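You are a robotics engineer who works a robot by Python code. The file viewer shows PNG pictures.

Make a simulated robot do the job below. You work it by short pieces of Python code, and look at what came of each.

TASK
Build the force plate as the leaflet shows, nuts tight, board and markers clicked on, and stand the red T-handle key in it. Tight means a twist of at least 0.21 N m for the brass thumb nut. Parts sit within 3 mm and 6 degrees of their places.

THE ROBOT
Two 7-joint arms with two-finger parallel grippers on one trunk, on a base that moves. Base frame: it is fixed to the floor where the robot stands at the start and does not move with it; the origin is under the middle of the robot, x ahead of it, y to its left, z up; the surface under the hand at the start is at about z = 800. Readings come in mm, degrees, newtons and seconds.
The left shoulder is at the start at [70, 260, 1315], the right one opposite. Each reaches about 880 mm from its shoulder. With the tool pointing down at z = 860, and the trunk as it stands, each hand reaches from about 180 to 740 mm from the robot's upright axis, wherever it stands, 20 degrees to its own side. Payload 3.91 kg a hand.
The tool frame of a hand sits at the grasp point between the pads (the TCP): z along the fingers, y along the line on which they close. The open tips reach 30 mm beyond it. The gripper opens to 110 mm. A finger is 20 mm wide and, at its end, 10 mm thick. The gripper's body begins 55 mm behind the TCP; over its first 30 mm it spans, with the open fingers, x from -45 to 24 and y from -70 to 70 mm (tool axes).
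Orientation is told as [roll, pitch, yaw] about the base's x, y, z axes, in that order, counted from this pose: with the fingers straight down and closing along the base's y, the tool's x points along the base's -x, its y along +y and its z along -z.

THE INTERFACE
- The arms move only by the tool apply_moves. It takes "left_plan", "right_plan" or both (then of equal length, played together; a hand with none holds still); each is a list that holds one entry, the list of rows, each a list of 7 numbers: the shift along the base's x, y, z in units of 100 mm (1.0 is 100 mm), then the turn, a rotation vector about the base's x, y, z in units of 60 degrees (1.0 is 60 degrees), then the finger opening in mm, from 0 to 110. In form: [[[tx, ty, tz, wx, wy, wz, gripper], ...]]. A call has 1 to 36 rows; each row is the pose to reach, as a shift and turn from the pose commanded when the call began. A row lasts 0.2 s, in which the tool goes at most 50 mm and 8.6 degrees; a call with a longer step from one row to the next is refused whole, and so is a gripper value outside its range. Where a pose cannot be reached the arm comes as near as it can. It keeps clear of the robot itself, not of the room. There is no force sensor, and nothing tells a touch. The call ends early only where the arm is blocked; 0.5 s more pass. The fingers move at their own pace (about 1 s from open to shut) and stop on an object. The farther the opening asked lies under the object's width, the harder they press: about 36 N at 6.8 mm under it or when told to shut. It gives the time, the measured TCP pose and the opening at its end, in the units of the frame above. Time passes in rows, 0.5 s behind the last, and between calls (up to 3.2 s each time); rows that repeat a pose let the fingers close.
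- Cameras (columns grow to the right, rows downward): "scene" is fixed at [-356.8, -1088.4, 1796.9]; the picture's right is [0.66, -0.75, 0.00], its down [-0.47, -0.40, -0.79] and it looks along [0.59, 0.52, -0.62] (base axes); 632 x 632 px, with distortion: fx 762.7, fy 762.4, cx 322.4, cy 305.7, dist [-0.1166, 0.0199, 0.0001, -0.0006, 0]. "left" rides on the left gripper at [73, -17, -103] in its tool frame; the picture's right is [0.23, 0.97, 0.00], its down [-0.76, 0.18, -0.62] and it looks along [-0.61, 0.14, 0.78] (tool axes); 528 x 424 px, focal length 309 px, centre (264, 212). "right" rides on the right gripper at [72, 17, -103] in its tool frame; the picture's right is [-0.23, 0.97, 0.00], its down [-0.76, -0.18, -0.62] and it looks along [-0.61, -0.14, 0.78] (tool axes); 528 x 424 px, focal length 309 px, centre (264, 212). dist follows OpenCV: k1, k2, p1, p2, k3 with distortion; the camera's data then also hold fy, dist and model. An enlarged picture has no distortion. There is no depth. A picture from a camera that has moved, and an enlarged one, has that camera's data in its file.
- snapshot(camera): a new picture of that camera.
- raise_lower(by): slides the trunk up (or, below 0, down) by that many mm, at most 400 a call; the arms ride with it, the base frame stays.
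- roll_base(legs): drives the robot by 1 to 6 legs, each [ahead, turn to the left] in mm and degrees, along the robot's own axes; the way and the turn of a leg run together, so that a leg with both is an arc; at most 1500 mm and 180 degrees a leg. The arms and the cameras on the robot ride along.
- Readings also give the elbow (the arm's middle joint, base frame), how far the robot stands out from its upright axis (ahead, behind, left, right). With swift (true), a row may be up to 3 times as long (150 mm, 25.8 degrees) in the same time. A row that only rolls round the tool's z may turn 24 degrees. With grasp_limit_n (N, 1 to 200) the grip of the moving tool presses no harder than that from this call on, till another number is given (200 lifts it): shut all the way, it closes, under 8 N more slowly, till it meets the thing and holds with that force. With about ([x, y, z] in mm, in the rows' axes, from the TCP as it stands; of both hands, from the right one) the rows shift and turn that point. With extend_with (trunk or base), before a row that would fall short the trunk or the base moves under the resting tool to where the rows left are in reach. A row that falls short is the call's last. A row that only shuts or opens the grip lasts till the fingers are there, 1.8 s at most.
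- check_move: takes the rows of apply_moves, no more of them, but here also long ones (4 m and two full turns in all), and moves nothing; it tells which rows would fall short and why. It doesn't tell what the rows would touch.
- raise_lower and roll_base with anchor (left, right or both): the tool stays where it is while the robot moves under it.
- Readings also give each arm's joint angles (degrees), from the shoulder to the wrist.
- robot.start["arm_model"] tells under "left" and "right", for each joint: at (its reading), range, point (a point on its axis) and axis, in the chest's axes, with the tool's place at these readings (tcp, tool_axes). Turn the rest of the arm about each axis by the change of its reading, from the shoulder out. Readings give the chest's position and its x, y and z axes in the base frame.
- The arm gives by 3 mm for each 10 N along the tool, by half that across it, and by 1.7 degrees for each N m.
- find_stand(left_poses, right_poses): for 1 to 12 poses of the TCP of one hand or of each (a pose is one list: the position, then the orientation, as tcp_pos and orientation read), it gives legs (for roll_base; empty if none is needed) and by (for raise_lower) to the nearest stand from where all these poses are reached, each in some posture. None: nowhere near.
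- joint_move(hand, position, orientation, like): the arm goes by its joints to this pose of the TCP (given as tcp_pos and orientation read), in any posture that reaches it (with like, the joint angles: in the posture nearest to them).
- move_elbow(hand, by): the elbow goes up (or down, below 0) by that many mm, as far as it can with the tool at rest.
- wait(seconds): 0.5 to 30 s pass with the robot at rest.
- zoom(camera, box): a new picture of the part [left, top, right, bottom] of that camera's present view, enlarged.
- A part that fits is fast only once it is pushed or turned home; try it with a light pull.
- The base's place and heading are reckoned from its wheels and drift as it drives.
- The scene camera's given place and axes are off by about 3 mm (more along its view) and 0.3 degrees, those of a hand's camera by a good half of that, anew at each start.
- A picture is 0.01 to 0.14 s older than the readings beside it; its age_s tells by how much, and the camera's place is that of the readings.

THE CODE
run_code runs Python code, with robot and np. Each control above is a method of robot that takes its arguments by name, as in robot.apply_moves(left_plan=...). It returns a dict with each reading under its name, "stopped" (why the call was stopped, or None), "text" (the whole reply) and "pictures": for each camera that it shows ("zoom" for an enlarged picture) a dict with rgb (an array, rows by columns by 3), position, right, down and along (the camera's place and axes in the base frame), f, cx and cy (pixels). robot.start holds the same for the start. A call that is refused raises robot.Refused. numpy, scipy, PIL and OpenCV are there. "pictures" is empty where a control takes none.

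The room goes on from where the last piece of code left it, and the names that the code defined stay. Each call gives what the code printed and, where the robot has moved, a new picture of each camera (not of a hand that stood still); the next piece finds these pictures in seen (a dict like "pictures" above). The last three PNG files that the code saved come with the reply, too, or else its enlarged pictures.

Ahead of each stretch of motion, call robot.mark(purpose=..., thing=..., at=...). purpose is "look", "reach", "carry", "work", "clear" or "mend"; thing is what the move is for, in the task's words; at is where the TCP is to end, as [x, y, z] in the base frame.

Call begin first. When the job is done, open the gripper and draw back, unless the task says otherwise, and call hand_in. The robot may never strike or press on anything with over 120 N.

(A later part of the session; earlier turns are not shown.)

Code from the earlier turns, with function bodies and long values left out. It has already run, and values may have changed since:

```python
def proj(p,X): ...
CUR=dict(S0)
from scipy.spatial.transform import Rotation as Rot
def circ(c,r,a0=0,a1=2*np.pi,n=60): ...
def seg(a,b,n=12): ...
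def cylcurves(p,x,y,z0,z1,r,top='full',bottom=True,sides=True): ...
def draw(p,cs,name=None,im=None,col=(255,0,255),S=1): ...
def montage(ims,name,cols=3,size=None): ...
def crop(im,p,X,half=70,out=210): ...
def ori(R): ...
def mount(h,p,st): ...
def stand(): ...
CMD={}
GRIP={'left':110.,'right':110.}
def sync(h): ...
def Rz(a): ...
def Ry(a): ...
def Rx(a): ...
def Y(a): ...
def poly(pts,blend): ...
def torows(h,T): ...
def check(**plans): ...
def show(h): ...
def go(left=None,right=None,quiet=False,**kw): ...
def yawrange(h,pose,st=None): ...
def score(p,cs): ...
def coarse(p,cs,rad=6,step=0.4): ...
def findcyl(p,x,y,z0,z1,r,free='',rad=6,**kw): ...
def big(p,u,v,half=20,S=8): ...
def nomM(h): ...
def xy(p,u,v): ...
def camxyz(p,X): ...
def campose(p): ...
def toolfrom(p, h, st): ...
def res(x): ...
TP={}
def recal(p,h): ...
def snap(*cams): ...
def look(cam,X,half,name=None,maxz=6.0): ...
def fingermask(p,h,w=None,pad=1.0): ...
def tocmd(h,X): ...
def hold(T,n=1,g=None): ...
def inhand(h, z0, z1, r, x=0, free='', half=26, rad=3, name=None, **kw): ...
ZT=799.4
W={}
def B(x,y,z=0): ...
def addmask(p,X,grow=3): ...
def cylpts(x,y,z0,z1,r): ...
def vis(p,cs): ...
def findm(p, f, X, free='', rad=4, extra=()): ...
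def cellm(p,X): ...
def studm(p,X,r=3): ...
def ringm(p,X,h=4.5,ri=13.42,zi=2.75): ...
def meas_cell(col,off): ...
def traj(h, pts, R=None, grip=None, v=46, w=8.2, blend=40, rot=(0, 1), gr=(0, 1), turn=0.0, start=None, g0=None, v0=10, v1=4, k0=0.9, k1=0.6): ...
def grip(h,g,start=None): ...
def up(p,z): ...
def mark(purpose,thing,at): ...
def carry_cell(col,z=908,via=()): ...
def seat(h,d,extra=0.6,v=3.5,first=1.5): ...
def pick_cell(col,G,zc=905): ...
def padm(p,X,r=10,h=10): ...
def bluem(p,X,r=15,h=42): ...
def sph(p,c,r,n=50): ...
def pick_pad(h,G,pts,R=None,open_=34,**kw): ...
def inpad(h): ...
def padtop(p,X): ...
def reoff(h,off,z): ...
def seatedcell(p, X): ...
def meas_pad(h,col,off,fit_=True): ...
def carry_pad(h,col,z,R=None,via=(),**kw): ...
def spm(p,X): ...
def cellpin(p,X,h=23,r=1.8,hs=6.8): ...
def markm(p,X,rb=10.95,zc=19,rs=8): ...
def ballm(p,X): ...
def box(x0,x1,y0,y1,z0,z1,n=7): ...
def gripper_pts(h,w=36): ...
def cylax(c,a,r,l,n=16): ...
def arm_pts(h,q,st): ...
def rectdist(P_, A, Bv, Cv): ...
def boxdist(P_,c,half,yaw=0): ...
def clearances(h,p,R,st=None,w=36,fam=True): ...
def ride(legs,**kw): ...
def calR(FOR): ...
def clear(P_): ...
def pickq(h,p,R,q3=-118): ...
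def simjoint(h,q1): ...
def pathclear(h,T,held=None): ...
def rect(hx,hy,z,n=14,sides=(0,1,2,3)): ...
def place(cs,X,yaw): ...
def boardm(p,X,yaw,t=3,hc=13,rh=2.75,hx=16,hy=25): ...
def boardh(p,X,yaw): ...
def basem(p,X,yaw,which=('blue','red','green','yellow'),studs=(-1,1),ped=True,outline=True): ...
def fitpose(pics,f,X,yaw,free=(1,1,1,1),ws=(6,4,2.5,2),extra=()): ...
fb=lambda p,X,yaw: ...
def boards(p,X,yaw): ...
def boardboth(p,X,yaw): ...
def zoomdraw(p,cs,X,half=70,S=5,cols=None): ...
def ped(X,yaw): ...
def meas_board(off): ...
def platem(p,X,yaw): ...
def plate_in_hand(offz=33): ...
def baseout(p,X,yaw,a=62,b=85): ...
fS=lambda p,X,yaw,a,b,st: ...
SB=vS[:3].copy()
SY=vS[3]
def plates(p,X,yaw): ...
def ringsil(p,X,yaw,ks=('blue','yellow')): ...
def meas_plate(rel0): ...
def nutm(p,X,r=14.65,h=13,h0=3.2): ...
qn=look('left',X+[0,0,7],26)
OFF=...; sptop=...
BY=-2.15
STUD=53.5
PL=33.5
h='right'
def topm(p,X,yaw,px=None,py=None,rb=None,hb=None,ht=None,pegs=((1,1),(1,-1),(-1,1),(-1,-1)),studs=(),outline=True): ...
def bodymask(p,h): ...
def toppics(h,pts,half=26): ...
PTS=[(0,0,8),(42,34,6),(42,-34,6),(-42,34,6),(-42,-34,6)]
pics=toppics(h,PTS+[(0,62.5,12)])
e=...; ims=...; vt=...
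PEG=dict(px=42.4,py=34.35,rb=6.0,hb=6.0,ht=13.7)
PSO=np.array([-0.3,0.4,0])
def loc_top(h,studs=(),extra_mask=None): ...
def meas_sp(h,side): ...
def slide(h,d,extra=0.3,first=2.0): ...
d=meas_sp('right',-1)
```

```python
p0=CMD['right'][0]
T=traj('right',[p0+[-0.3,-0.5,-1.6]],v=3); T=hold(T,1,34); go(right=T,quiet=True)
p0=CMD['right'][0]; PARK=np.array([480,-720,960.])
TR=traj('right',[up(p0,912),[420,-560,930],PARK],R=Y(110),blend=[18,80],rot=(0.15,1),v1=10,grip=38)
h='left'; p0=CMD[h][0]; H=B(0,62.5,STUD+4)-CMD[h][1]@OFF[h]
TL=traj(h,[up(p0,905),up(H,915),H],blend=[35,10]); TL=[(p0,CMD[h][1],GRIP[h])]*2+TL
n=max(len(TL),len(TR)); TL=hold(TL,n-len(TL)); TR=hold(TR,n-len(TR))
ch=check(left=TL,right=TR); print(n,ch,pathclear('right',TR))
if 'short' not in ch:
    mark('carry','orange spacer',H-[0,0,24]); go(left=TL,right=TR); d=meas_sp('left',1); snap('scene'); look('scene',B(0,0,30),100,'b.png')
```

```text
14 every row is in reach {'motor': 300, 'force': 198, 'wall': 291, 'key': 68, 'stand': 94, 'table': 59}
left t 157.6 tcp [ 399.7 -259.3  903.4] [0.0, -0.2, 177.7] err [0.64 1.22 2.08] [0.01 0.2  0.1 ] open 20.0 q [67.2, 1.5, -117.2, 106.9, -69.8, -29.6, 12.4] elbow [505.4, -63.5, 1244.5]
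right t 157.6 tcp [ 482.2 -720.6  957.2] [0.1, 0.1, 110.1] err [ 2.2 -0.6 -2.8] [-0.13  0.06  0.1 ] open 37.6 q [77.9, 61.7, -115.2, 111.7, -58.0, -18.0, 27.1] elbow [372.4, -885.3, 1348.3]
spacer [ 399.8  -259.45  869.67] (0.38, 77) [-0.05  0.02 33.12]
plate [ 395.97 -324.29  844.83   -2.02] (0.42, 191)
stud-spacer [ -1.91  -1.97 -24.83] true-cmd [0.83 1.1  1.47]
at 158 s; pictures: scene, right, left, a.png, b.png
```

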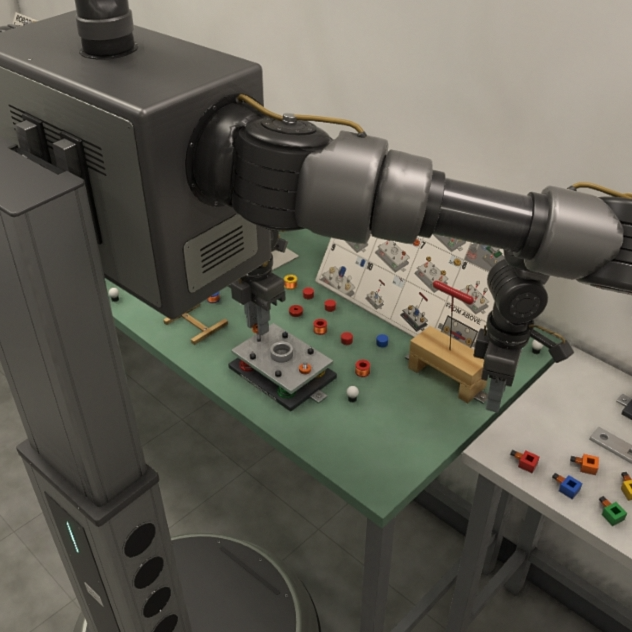

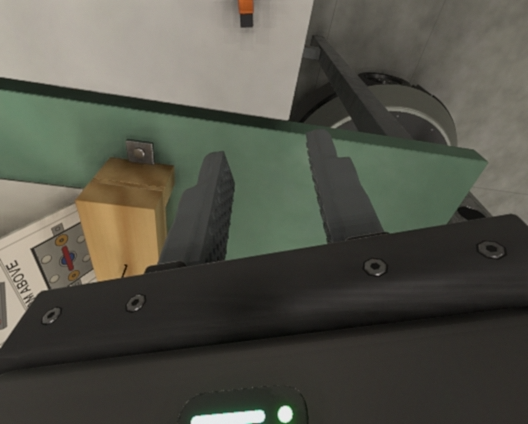

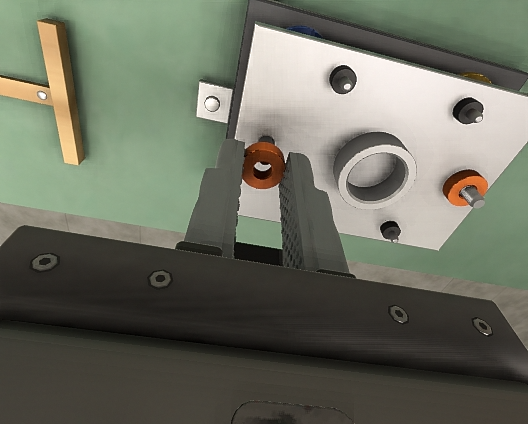

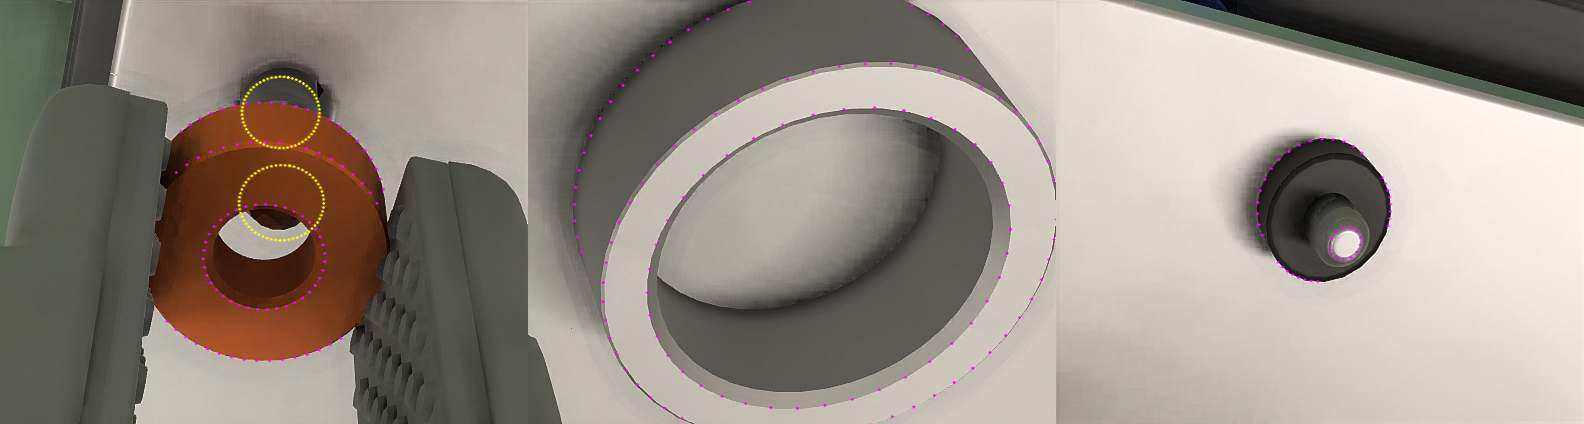

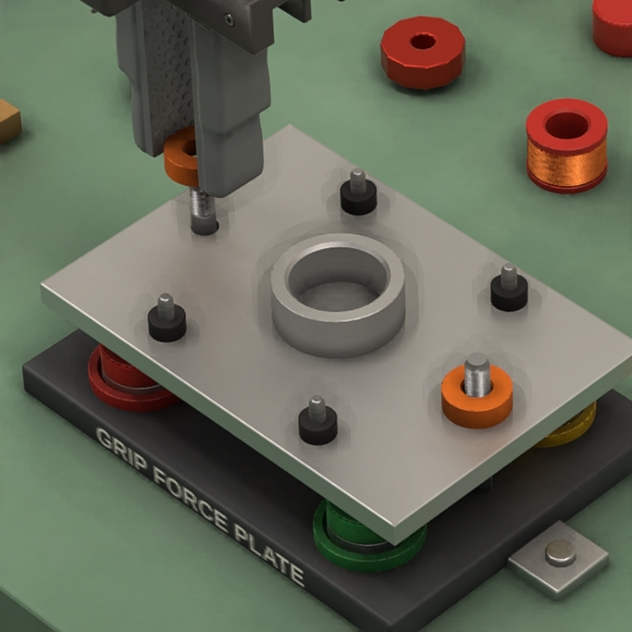

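```python
slide('left',[-1.6,-1.6,d[2]],extra=0.3,first=2.5); d=meas_sp('left',1)
```

```text
left t 159.4 tcp [ 398.2 -261.1  878. ] [0.1, -0.1, 177.7] err [0.74 1.02 1.81] [-0.1  0.1  0.1] open 20.0 q [65.2, 0.8, -119.4, 102.8, -66.3, -30.5, 8.8] elbow [500.0, -66.2, 1230.9]
spacer [ 398.49 -260.99  845.69] (0.42, 72) [-0.1   0.03 33.12]
plate [ 395.92 -323.68  845.1    -1.97] (0.38, 197)
stud-spacer [-0.73  0.17 -0.6 ] true-cmd [1.18 1.16 2.63]
at 159 s; pictures: scene, left, a.png
```

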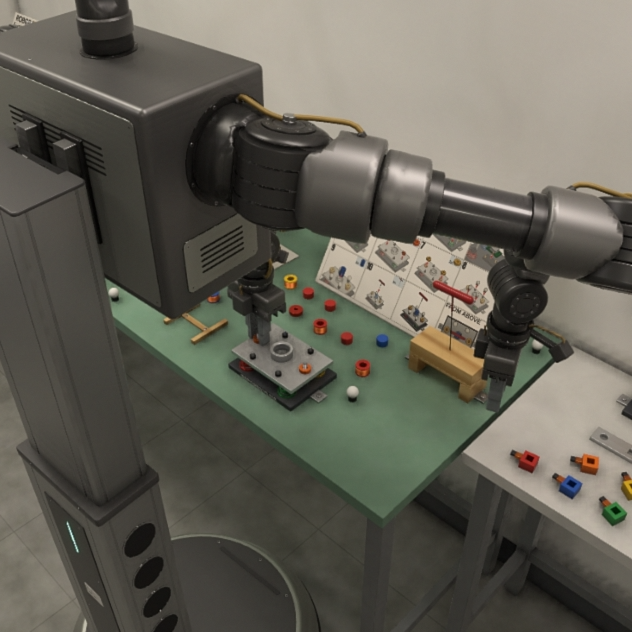

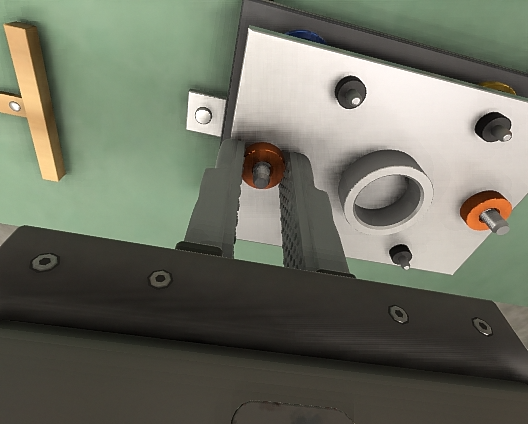

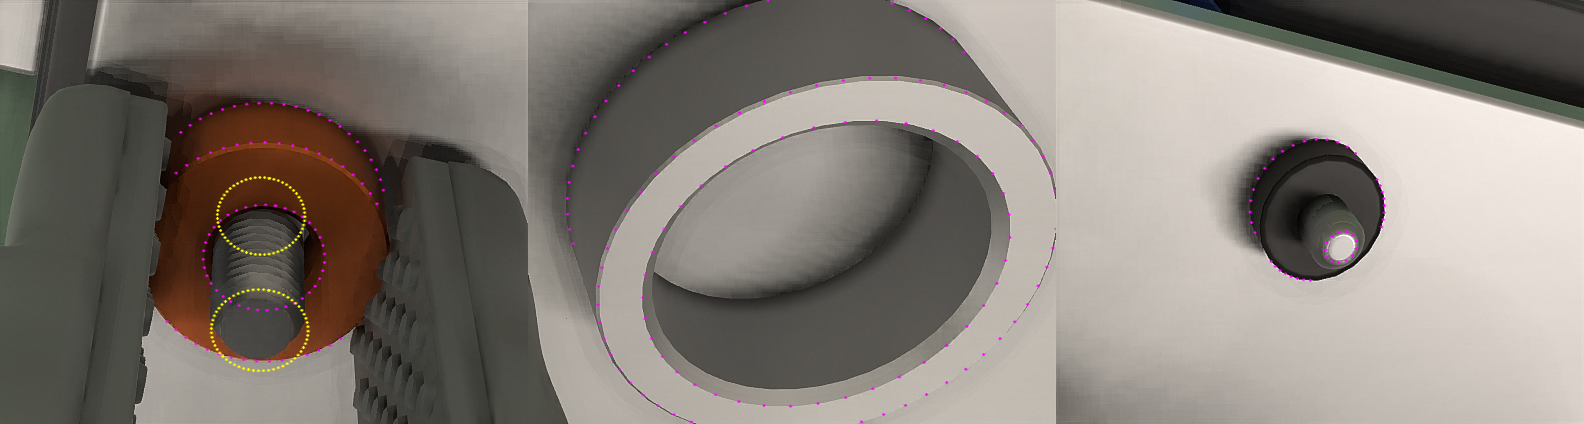

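```python
CMD['left']=(CMD['left'][0]+[0.7,0.8,1.0],CMD['left'][1])
def poly12(r,z,n=5):
    a=np.radians(15+30*np.arange(13)); V_=np.stack([r*np.cos(a),r*np.sin(a),np.full(13,float(z))],1); return [seg(V_[i],V_[i+1],n) for i in range(12)]
def nutp(p,X,yaw,r=14.8,h=12.7,hole=True):
    cs=place(poly12(r,h),X,yaw); C=p['position']-X
    low=[c for c in place(poly12(r,3.2),X,yaw) if ((c.mean(0)-X)[:2]@C[:2])/np.linalg.norm(C[:2])>5]
    return cs+low
def findnut(q,X,yaws=np.arange(0,30,2.),free=(1,1,0,1),extra=()):
    X=np.array(X,float); X[:2]+=coarse(q,nutm(q,X),3); yw=max(yaws,key=lambda a:score(q,nutp(q,X,a)))
    return fitpose([q],nutp,X,yw,free,ws=(5,3.5,2.5,2),extra=extra)
vn,e,ims=findnut(qn,W['nut1'],extra=(14.8,12.7)); print(vn,e); montage(ims,'b.png',1)
yw=vn[3]+30*np.round((225-vn[3])/30); print(yw)
G=np.array([vn[0]+0.8,vn[1]+0.3,858.]); p0=CMD['left'][0]
T=traj('left',[up(p0,910),[385,0,900],up(G,888),G],R=Y(yw),blend=[18,60,25],rot=(0.15,0.9),start=(p0,CMD['left'][1],34.),grip=44,gr=(0.2,0.6)); ch=check(left=T); print(len(T),ch)
if 'short' not in ch:
    mark('clear','orange spacer',p0); go(left=grip('left',34),quiet=True)
    mark('reach','brass thumb nut',G-[0,0,25]); go(left=T); snap('left')
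    q=fingermask(look('left',up(G,807),26),'left'); vn,e,ims=findnut(q,up(G,ZT),extra=(14.8,12.7)); print(vn,e,TP['left'][0]-CMD['left'][0]); montage(ims+[q['rgb']],'a.png',2)
```

```text
Traceback (most recent call last):
  File "code101", line 11, in findnut
    return fitpose([q],nutp,X,yw,free,ws=(5,3.5,2.5,2),extra=extra)
  File "code77", line 15, in fitpose
    v,e=fit(pics,lambda p,v:f(p,*un(v)),x0[fr],ws=ws,prior=lambda v:(v-x0[fr])*0.05); u=un(v)
        ~~~^^^^^^^^^^^^^^^^^^^^^^^^^^^^^^^^^^^^^^^^^^^^^^^^^^^^^^^^^^^^^^^^^^^^^^^^^
  File "code9", line 50, in fit
    s=least_squares(res,x,loss='cauchy',f_scale=max(w/5,0.5),diff_step=None,x_scale=1.0); x=s.x
  File "code9", line 47, in res
    r=[(((proj(p,np.concatenate(model(p,x)))-e)*N).sum(1)*wt)[ok] for p,e,N,ok,wt in D]
          ~~~~~~~~~~~~~~~~~~~~~~~~~~~~~~~~~~^~
ValueError: operands could not be broadcast together with shapes (80,2) (85,2)
at 159 s; pictures: none, as the robot has not moved
```

```python
def nutp(p,X,yaw,r=14.8,h=12.7,sel=()):
    lo=place(poly12(r,3.2),X,yaw); return place(poly12(r,h),X,yaw)+[lo[i] for i in sel]
def nutsel(q,X,yaw):
    C=(q['position']-X)[:2]; C=C/np.linalg.norm(C); return [i for i,c in enumerate(place(poly12(14.8,3.2),X,yaw)) if (c.mean(0)-X)[:2]@C>6]
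def findnut(q,X,yaws=np.arange(0,30,2.),free=(1,1,0,1),extra=(),rad=3):
    X=np.array(X,float)
    if rad: X[:2]+=coarse(q,nutm(q,X),rad)
    yw=max(yaws,key=lambda a:score(q,nutp(q,X,a))); sel=nutsel(q,X,yw)
    return fitpose([q],lambda p,X,yaw,*a:nutp(p,X,yaw,*a,sel=sel),X,yw,free,ws=(5,3.5,2.5,2),extra=extra)
vn,e,ims=findnut(qn,W['nut1'],extra=(14.8,12.7)); print(vn,e); montage(ims,'b.png',1)
yw=vn[3]+30*np.round((225-vn[3])/30); print(yw)
G=np.array([vn[0]+0.8,vn[1]+0.3,858.]); p0=CMD['left'][0]
T=traj('left',[up(p0,910),[385,0,900],up(G,888),G],R=Y(yw),blend=[18,60,25],rot=(0.15,0.9),start=(p0,CMD['left'][1],34.),grip=44,gr=(0.2,0.6)); ch=check(left=T); print(len(T),ch)
if 'short' not in ch:
    mark('clear','orange spacer',p0); go(left=grip('left',34),quiet=True)
    mark('reach','brass thumb nut',G-[0,0,25]); go(left=T); snap('left')
    q=fingermask(look('left',up(G,807),26),'left'); vn,e,ims=findnut(q,up(G,ZT),extra=(14.8,12.7)); print(vn,e,TP['left'][0]-CMD['left'][0]); montage(ims+[q['rgb']],'a.png',2)
```

```text
[373.93 164.4  799.4    6.67  14.58  12.93] (0.32, 57)
216.67220022942777
14 every row is in reach
left t 163.4 tcp [373.9 163.3 857.2] [0.2, -0.4, -143.4] err [-0.83 -1.4  -0.8 ] [-0.4   0.2  -0.07] open 43.9 q [63.6, 67.2, -124.8, 105.3, -33.0, -22.6, -25.3] elbow [301.4, 292.4, 1309.6]
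[373.76 163.33 799.4    5.8   15.04  12.67] (0.13, 70) [-0.73 -1.1  -0.71]
at 163 s; pictures: scene, left, b.png, a.png
```

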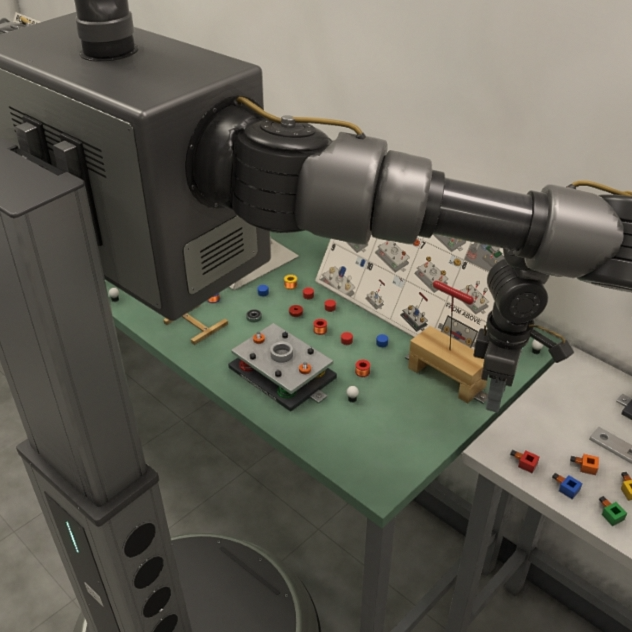

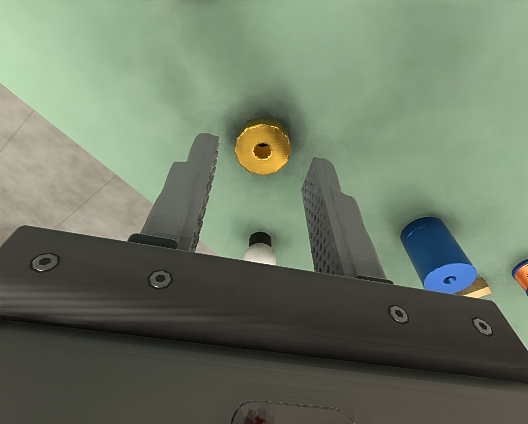

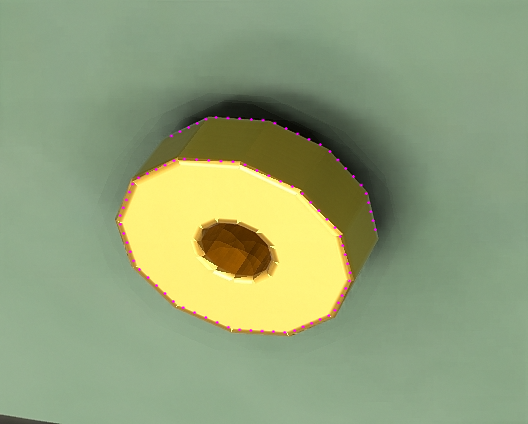

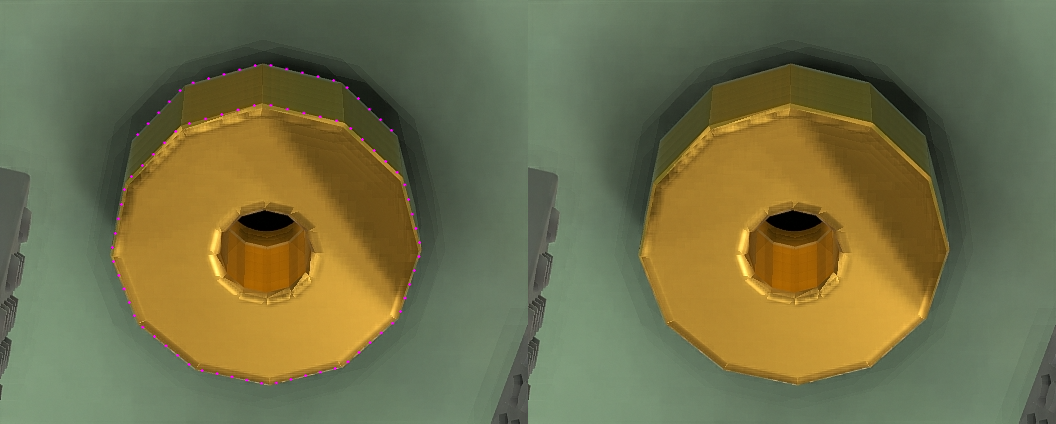

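```python
G=tocmd('left',[vn[0],vn[1],0])+[-0.1,-0.2,0]; G[2]=833.3
T=hold(traj('left',[G],R=Y(215.9),v=10,grip=40),1,20); go(left=T); snap('left')
def nut_in_hand(h,offz=33.5,free=(1,1,1,1),x=0,rad=1.5):
    t,R=TP[h]; X=t+R@[x,0,offz]; q=fingermask(look(h,X+[0,0,8],26),h); yw=ori(R)[2]
    X[:2]+=coarse(q,nutm(q,X),rad); yw=max(yw+np.arange(-15,15,2.),key=lambda a:score(q,nutp(q,X,a,15.0,12.6))); sel=nutsel(q,X,yw)
    f=lambda p,X,yaw: nutp(p,X,yaw,15.0,12.6,sel=sel)
    v,e,ims=fitpose([q],f,X,yw,free,ws=(5,3.5,2.5,2)); o=R.T@(v[:3]-t); print('nut',v,e,'off',o,'dyaw',round(v[3]-ori(R)[2],2)); return v,o,ims[0],q
v,off,i,q=nut_in_hand('left'); montage([i],'a.png',1); print(TP['left'][0]-CMD['left'][0])
```

```text
left t 165.1 tcp [373.1 163.4 834. ] [0.1, -0.5, -143.9] err [-1.29 -0.83  0.7 ] [-0.37  0.35  0.2 ] open 26.9 q [60.1, 64.6, -124.7, 101.1, -29.7, -21.8, -26.8] elbow [308.0, 285.4, 1293.6]
nut [ 373.9   163.87  800.84 -136.18] (0.11, 50) off [ 0.69  0.   33.09] dyaw 7.73
[-0.89 -0.61  0.63]
at 165 s; pictures: scene, left, a.png
```

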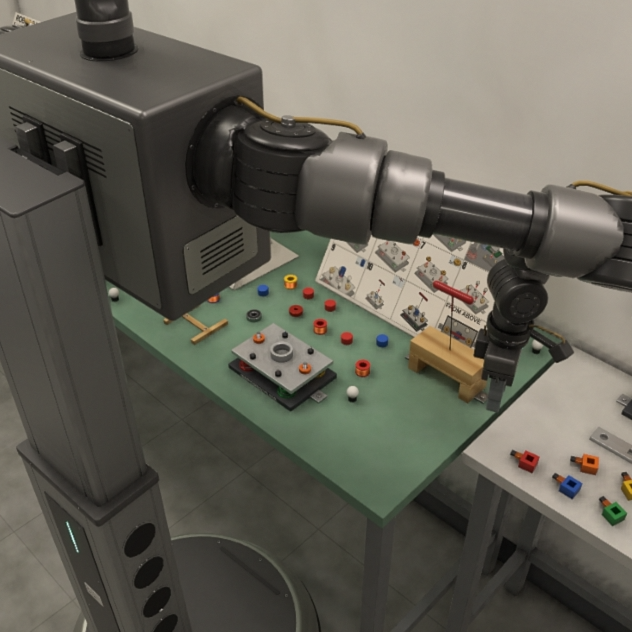

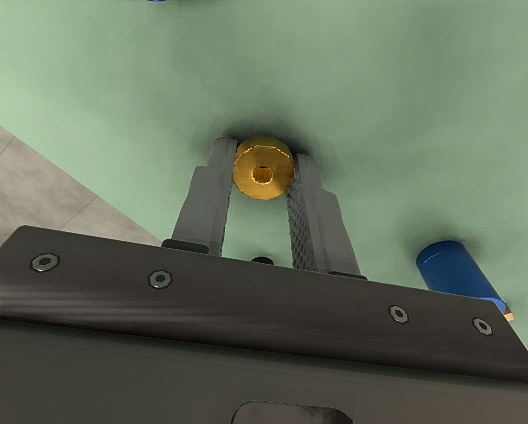

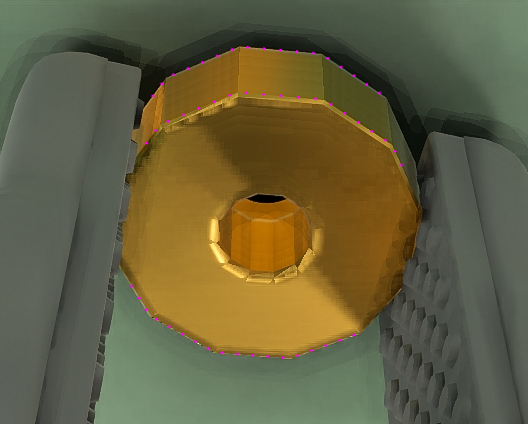

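```python
BC=np.array([396.0,-323.3]); BY=-2.05
off=np.array([0.45,0,33.7]); p0=CMD['left'][0]; Rn=Y(321)
H=B(0,-62.5,STUD+3.5)-Rn@off
T=traj('left',[up(p0,895),[390,-130,915],up(H,916),H],R=Rn,blend=[35,60,11],rot=(0.06,0.92)); ch=check(left=T); print(len(T),ch)
if 'short' not in ch:
    mark('carry','brass thumb nut',H-[0,0,6]); go(left=T); snap('left','scene')
    v,off2,i,q=nut_in_hand('left',33.7,(1,1,0,1),x=0.45); vt,ims=loc_top('left',extra_mask=[cylpts(v[0],v[1],v[2]+3,v[2]+13,15)])
    s_=vt[:3]+Rz(vt[3])@[0,-62.5,0]+PSO; print('stud-nut',s_-v[:3],TP['left'][0]-CMD['left'][0]); montage([i]+ims[:2],'a.png',3); qs_=look('scene',B(0,-62.5,55),40,'b.png')
```

```text
19 every row is in reach
left t 169.3 tcp [ 392.1 -387.2  901.2] [0.3, -0.3, -39.0] err [-2.01 -1.16 -0.2 ] [ 0.04 -0.42  0.  ] open 26.8 q [64.8, -17.1, -115.1, 87.3, -71.8, -23.6, 156.0] elbow [476.1, -182.6, 1241.0]
nut [ 391.93 -386.84  867.58  -31.73] (0.27, 44) off [ 0.3   0.04 33.7 ] dyaw 7.35
plate [ 397.49 -323.42  843.52   -1.88] (0.44, 157)
stud-nut [  3.21   1.35 -24.05] [-2.23 -1.05 -0.12]
at 169 s; pictures: scene, left, a.png, b.png
```

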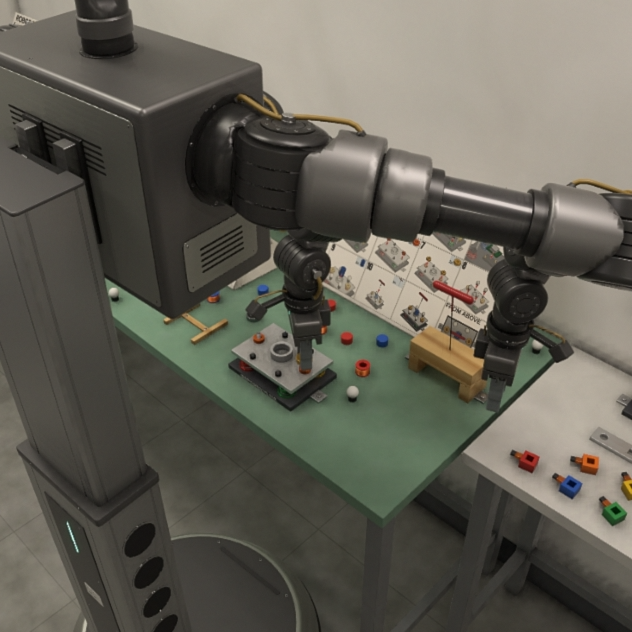

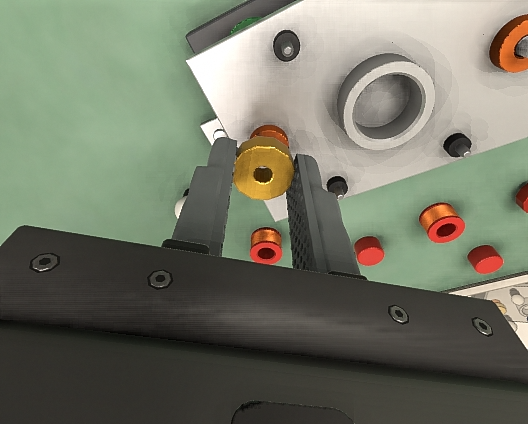

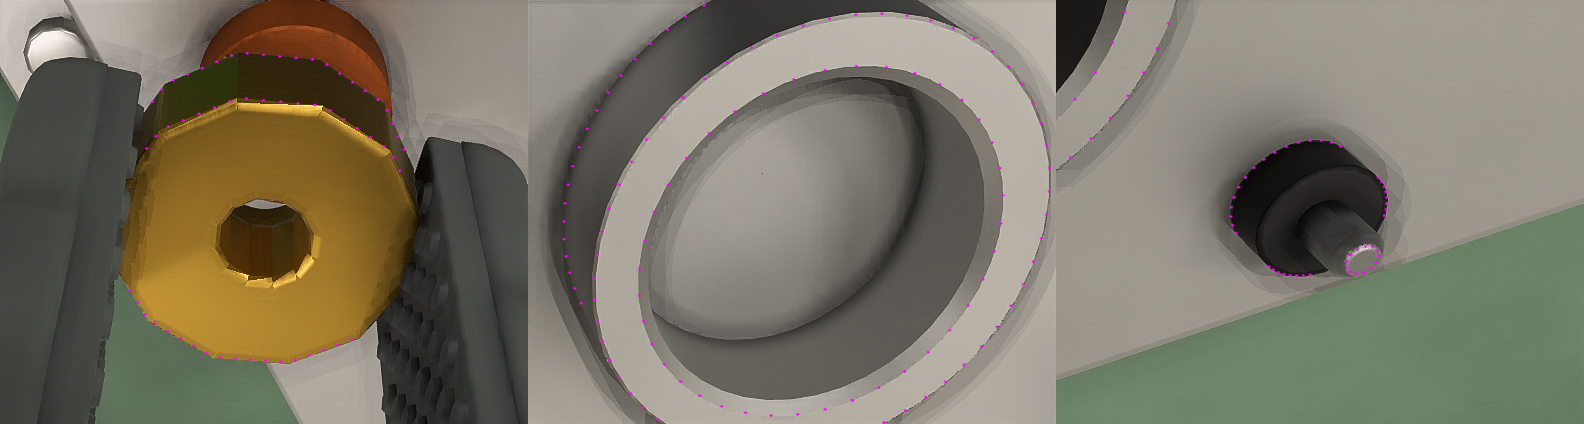

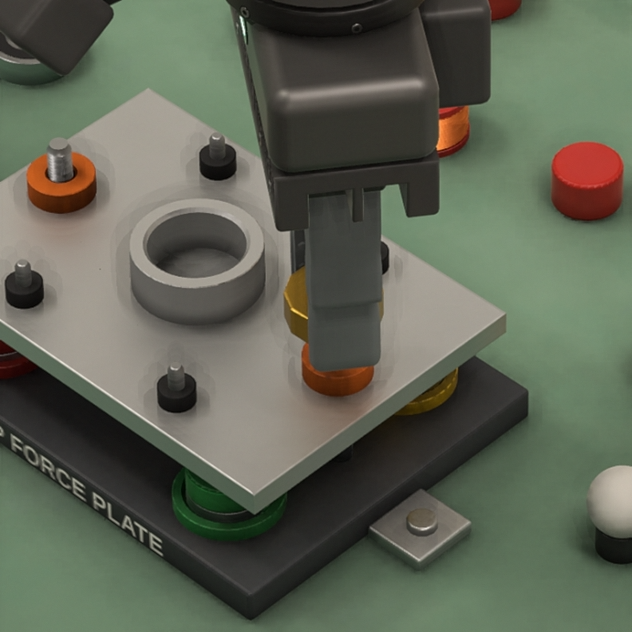

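```python
def meas_nut(side,offz=33.7,h='left',x=0.3):
    snap(h,'scene'); v,o,i,q=nut_in_hand(h,offz,(1,1,0,1),x=x); vt,ims=loc_top(h,extra_mask=[cylpts(v[0],v[1],v[2]+3,v[2]+13,15)])
    s_=vt[:3]+Rz(vt[3])@[0,62.5*side,0]+PSO; d=s_+[0,0,8]-v[:3]; print('seat-nut',d,'true-cmd',TP[h][0]-CMD[h][0],'tool yaw vs plate',round(ori(TP[h][1])[2]-vt[3],2),'cmd yaw',round(ori(CMD[h][1])[2],2))
    qs_=look('scene',B(0,62.5*side,55),40); montage([i,ims[0],crop(qs_['rgb'],qs_,SB+Rz(SY)@[0,62.5*side,55],106,424)],'a.png',3); return d,v,vt
p0=CMD['left'][0]; go(left=traj('left',[p0+[2.6,1.1,-2.8]],v=2)); d,v,vt=meas_nut(-1)
```

```text
left t 170.1 tcp [ 395.3 -386.4  899. ] [0.3, -0.3, -39.0] err [-1.41 -1.46  0.4 ] [ 0.04 -0.42  0.  ] open 26.8 q [64.6, -16.8, -115.2, 86.8, -71.3, -23.6, 155.2] elbow [478.0, -181.3, 1242.7]
nut [ 394.85 -386.39  865.5   -32.36] (0.48, 40) off [ 0.2   0.12 33.7 ] dyaw 6.66
plate [ 397.04 -324.3   844.73   -1.89] (0.43, 156)
seat-nut [ -0.17   0.02 -12.77] true-cmd [-1.9  -1.66  0.6 ] tool yaw vs plate -37.13 cmd yaw -39.0
at 170 s; pictures: scene, left, a.png
```

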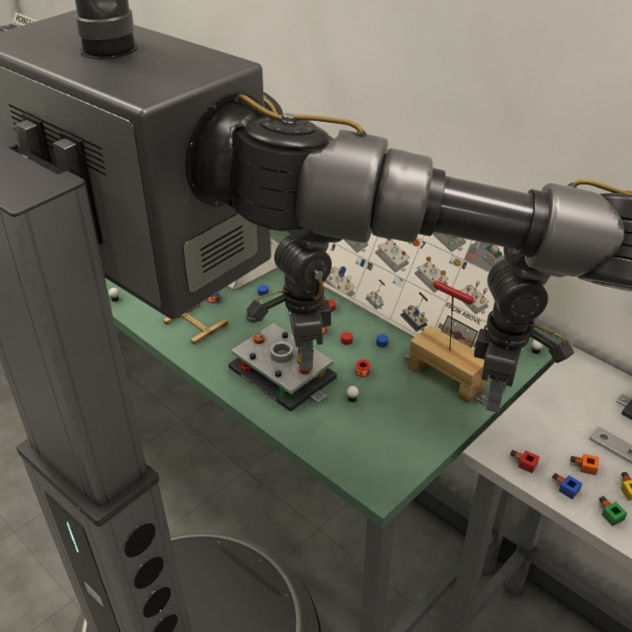

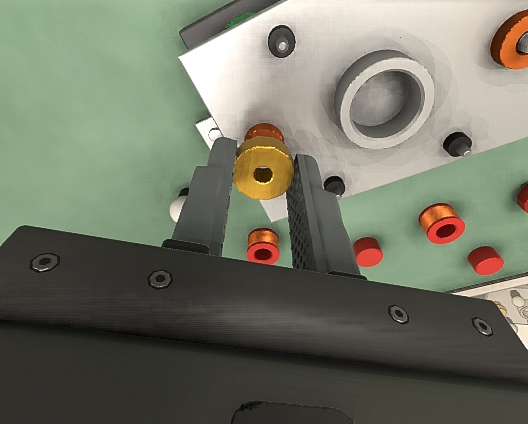

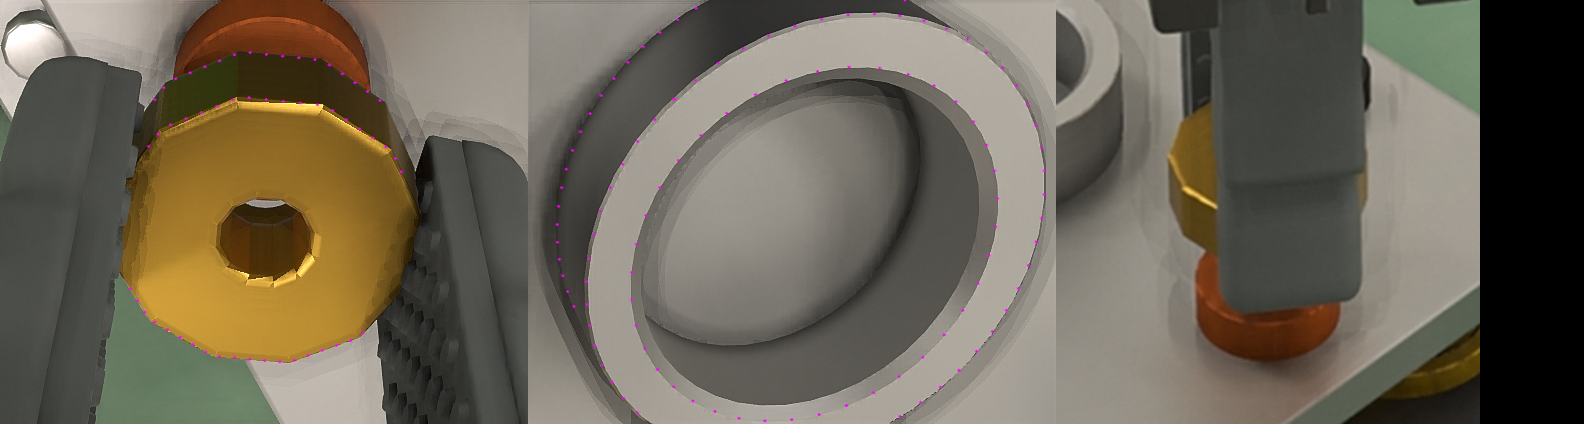

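```python
p0=CMD['left'][0]; go(left=traj('left',[p0+[-0.15,0,-5]],v=1.7)); d,v,vt=meas_nut(-1)
```

```text
left t 171.1 tcp [ 395.  -385.6  893.3] [0.3, -0.3, -39.0] err [-1.56 -0.66 -0.3 ] [ 0.04 -0.42  0.  ] open 26.8 q [64.1, -16.8, -115.7, 85.8, -70.6, -23.7, 154.2] elbow [474.7, -180.5, 1234.3]
nut [ 394.48 -384.84  859.47  -32.5 ] (0.48, 42) off [ 0.22  0.09 33.7 ] dyaw 6.52
plate [ 396.4  -322.72  844.16   -1.84] (0.36, 150)
seat-nut [-0.38  0.05 -7.31] true-cmd [-2.08 -0.1  -0.43] tool yaw vs plate -37.19 cmd yaw -39.0
at 171 s; pictures: scene, left, a.png
```

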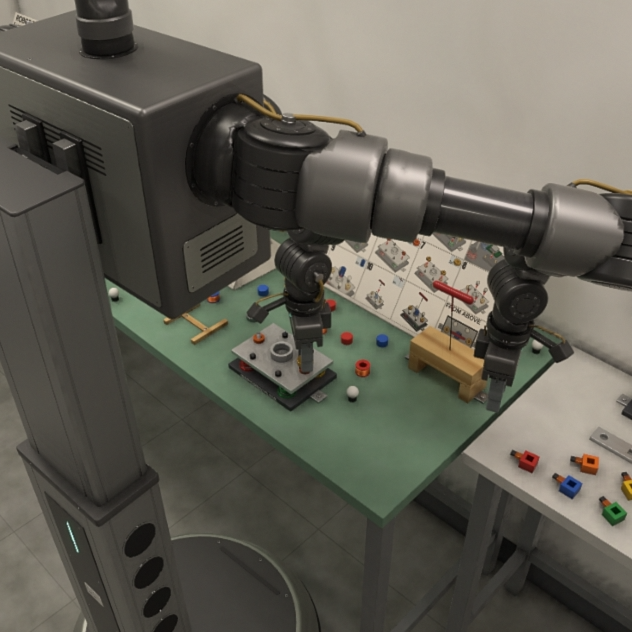

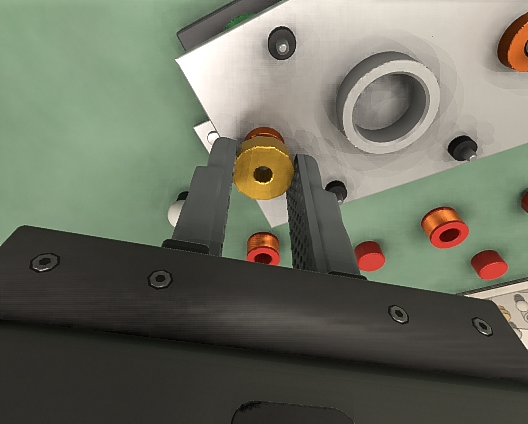

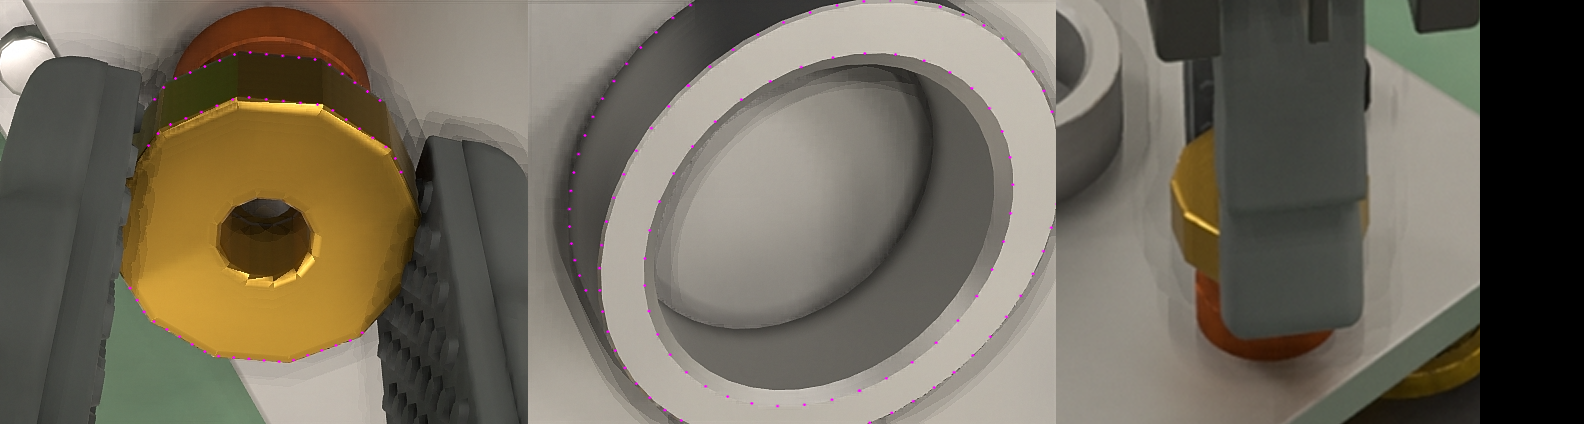

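```python
p0=CMD['left'][0]; go(left=traj('left',[p0+[-0.2,0,-5]],v=1.7)); d,v,vt=meas_nut(-1)
```

```text
left t 172.0 tcp [ 394.  -385.4  892.7] [0.3, -0.3, -39.0] err [-2.36 -0.46  4.1 ] [ 0.04 -0.42  0.  ] open 26.8 q [63.9, -16.7, -115.7, 85.5, -70.4, -23.8, 153.8] elbow [474.7, -180.5, 1234.3]
nut [ 394.29 -385.18  858.26  -31.01] (0.4, 35) off [ 0.32  0.15 33.7 ] dyaw 8.03
plate [ 396.57 -323.34  843.93   -1.85] (0.55, 149)
seat-nut [-0.04 -0.23 -6.33] true-cmd [-2.03 -0.55  3.36] tool yaw vs plate -37.19 cmd yaw -39.0
at 172 s; pictures: scene, a.png
```

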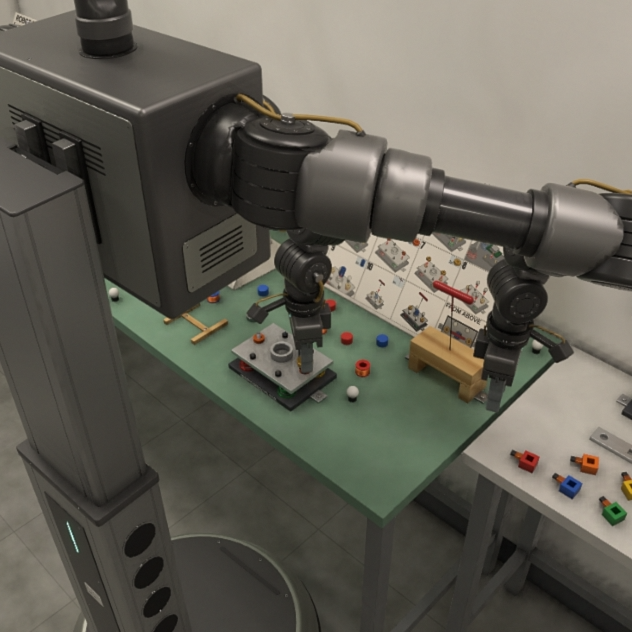

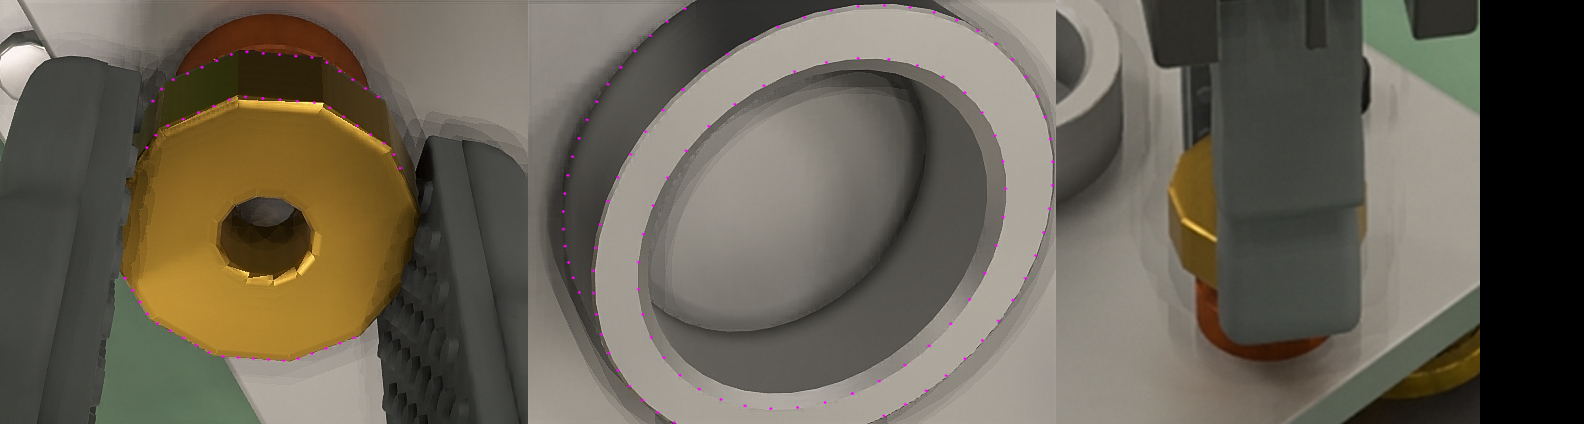

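```python
CMD['left']=(CMD['left'][0],Rot.from_rotvec(np.radians([0.05,-0.36,0])).as_matrix()@CMD['left'][1])
def roll(h,ang,start=None,dz=0.,w=23.0,g=None,ramp=2):
    p,R=(start or CMD[h])[:2]; g=(start[2] if start is not None and len(start)>2 else GRIP[h]) if g is None else g; n=1
    while True:
        k=np.arange(n)+0.5; sp=np.minimum(1,np.minimum(k,n-k)/ramp*1.2)
        if sp.sum()*w>=abs(ang): break
        n+=1
    f=np.cumsum(sp)/sp.sum(); return [(p+[0,0,dz*x],Rz(ang*x)@R,float(g)) for x in f]
def torows(h,T):
    p0,Rs=CMD[h]; rows=[]; prev=np.zeros(3)
    for p,R,g in T:
        rv=Rot.from_matrix(R@Rs.T).as_rotvec(); n=np.linalg.norm(rv)
        if n>1e-6:
            cands=[rv*(n+2*np.pi*k)/n for k in(-1,0,1)]; rv=min(cands,key=lambda a:np.linalg.norm(a-prev))
        prev=rv; rows.append([float(a) for a in list((p-p0)/100)+list(np.degrees(rv)/60)+[g]])
    return rows
p0=CMD['left'][0]; T=[(p0+[0,0,1.0],Y(319),20.)]; T+=roll('left',-313,start=T[-1])
print(len(T),check(left=T)); mark('work','brass thumb nut',p0); go(left=T); d,v,vt=meas_nut(-1)
```

```text
17 every row is in reach
left t 175.7 tcp [ 395.6 -385.1  891.2] [-0.1, 0.2, 6.0] err [-0.76 -0.16  1.6 ] [-0.12  0.19  0.  ] open 26.8 q [68.4, -19.0, -122.0, 86.8, -64.3, -18.9, -157.5] elbow [483.3, -190.8, 1260.9]
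nut [ 394.51 -385.31  856.71   16.19] (0.33, 42) off [ 0.14  0.11 33.7 ] dyaw 10.16
plate [ 397.59 -323.36  843.67   -2.68] (0.37, 184)
seat-nut [-0.14 -0.08 -5.04] true-cmd [-1.65 -0.45  0.81] tool yaw vs plate 8.71 cmd yaw 6.0
at 176 s; pictures: scene, left, a.png
```

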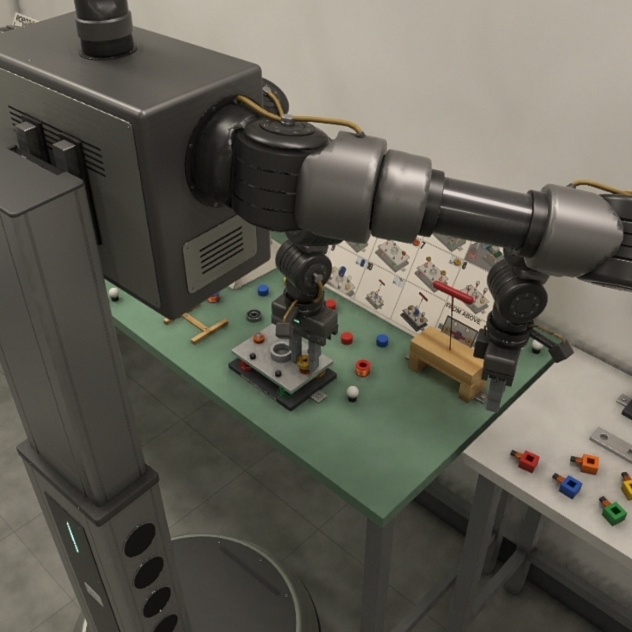

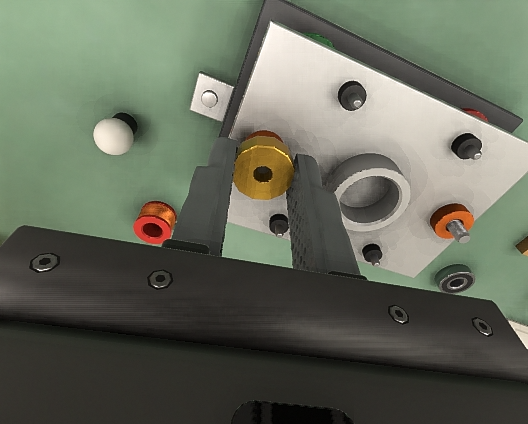

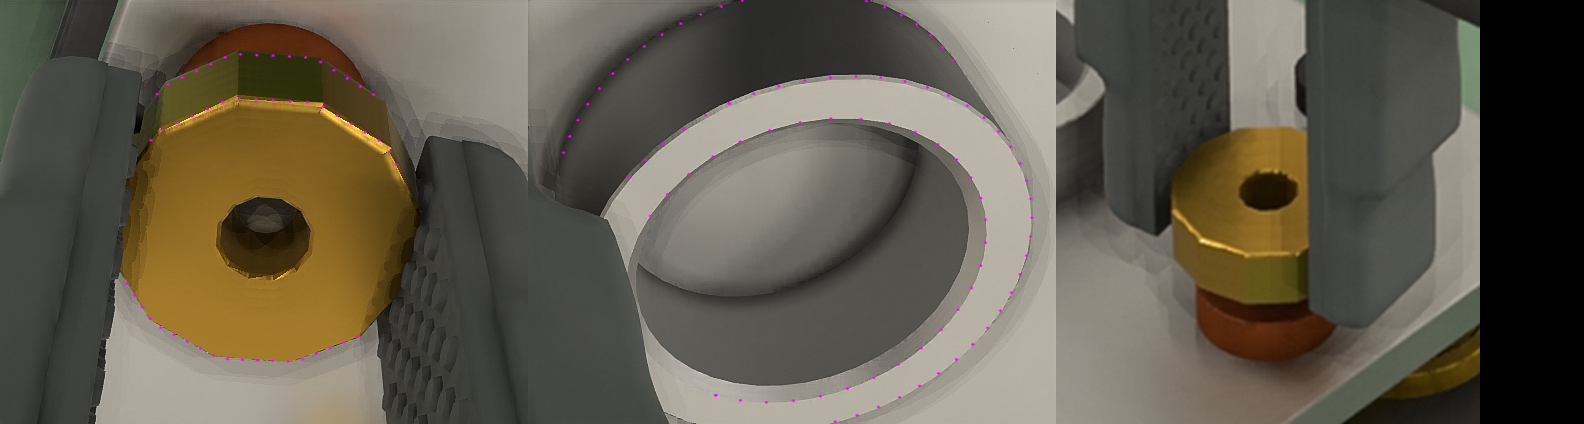

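```python
def stroke(h,ang=315,dz=-1.25,lim=16,wide=37,shut=18):
    T=grip(h,wide); T+=roll(h,ang,start=T[-1]); T+=grip(h,shut,start=T[-1]); T+=roll(h,-ang,start=T[-1],dz=dz)
    return go(**{h:T},grasp_limit_n=lim)
CMD['left']=(CMD['left'][0],CMD['left'][1])
try:
    r=stroke('left'); d,v,vt=meas_nut(-1,32.7)
except robot.Refused as e: print('refused',e)
```

```text
left t 184.3 tcp [ 395.1 -384.6  887.3] [0.0, 0.1, 5.7] err [-1.26  0.34 -1.05] [-0.01  0.1  -0.3 ] open 27.5 q [67.9, -18.8, -121.5, 86.3, -64.7, -19.3, -158.6] elbow [481.7, -193.7, 1255.9]
nut [ 394.68 -384.97  855.15    1.77] (0.3, 36) off [ 0.99  0.22 32.7 ] dyaw -4.08
plate [ 396.73 -323.17  844.04   -2.17] (0.34, 177)
seat-nut [-0.62 -0.26 -3.11] true-cmd [-0.64 -0.13 -0.5 ] tool yaw vs plate 8.02 cmd yaw 6.0
at 184 s; pictures: scene, a.png
```

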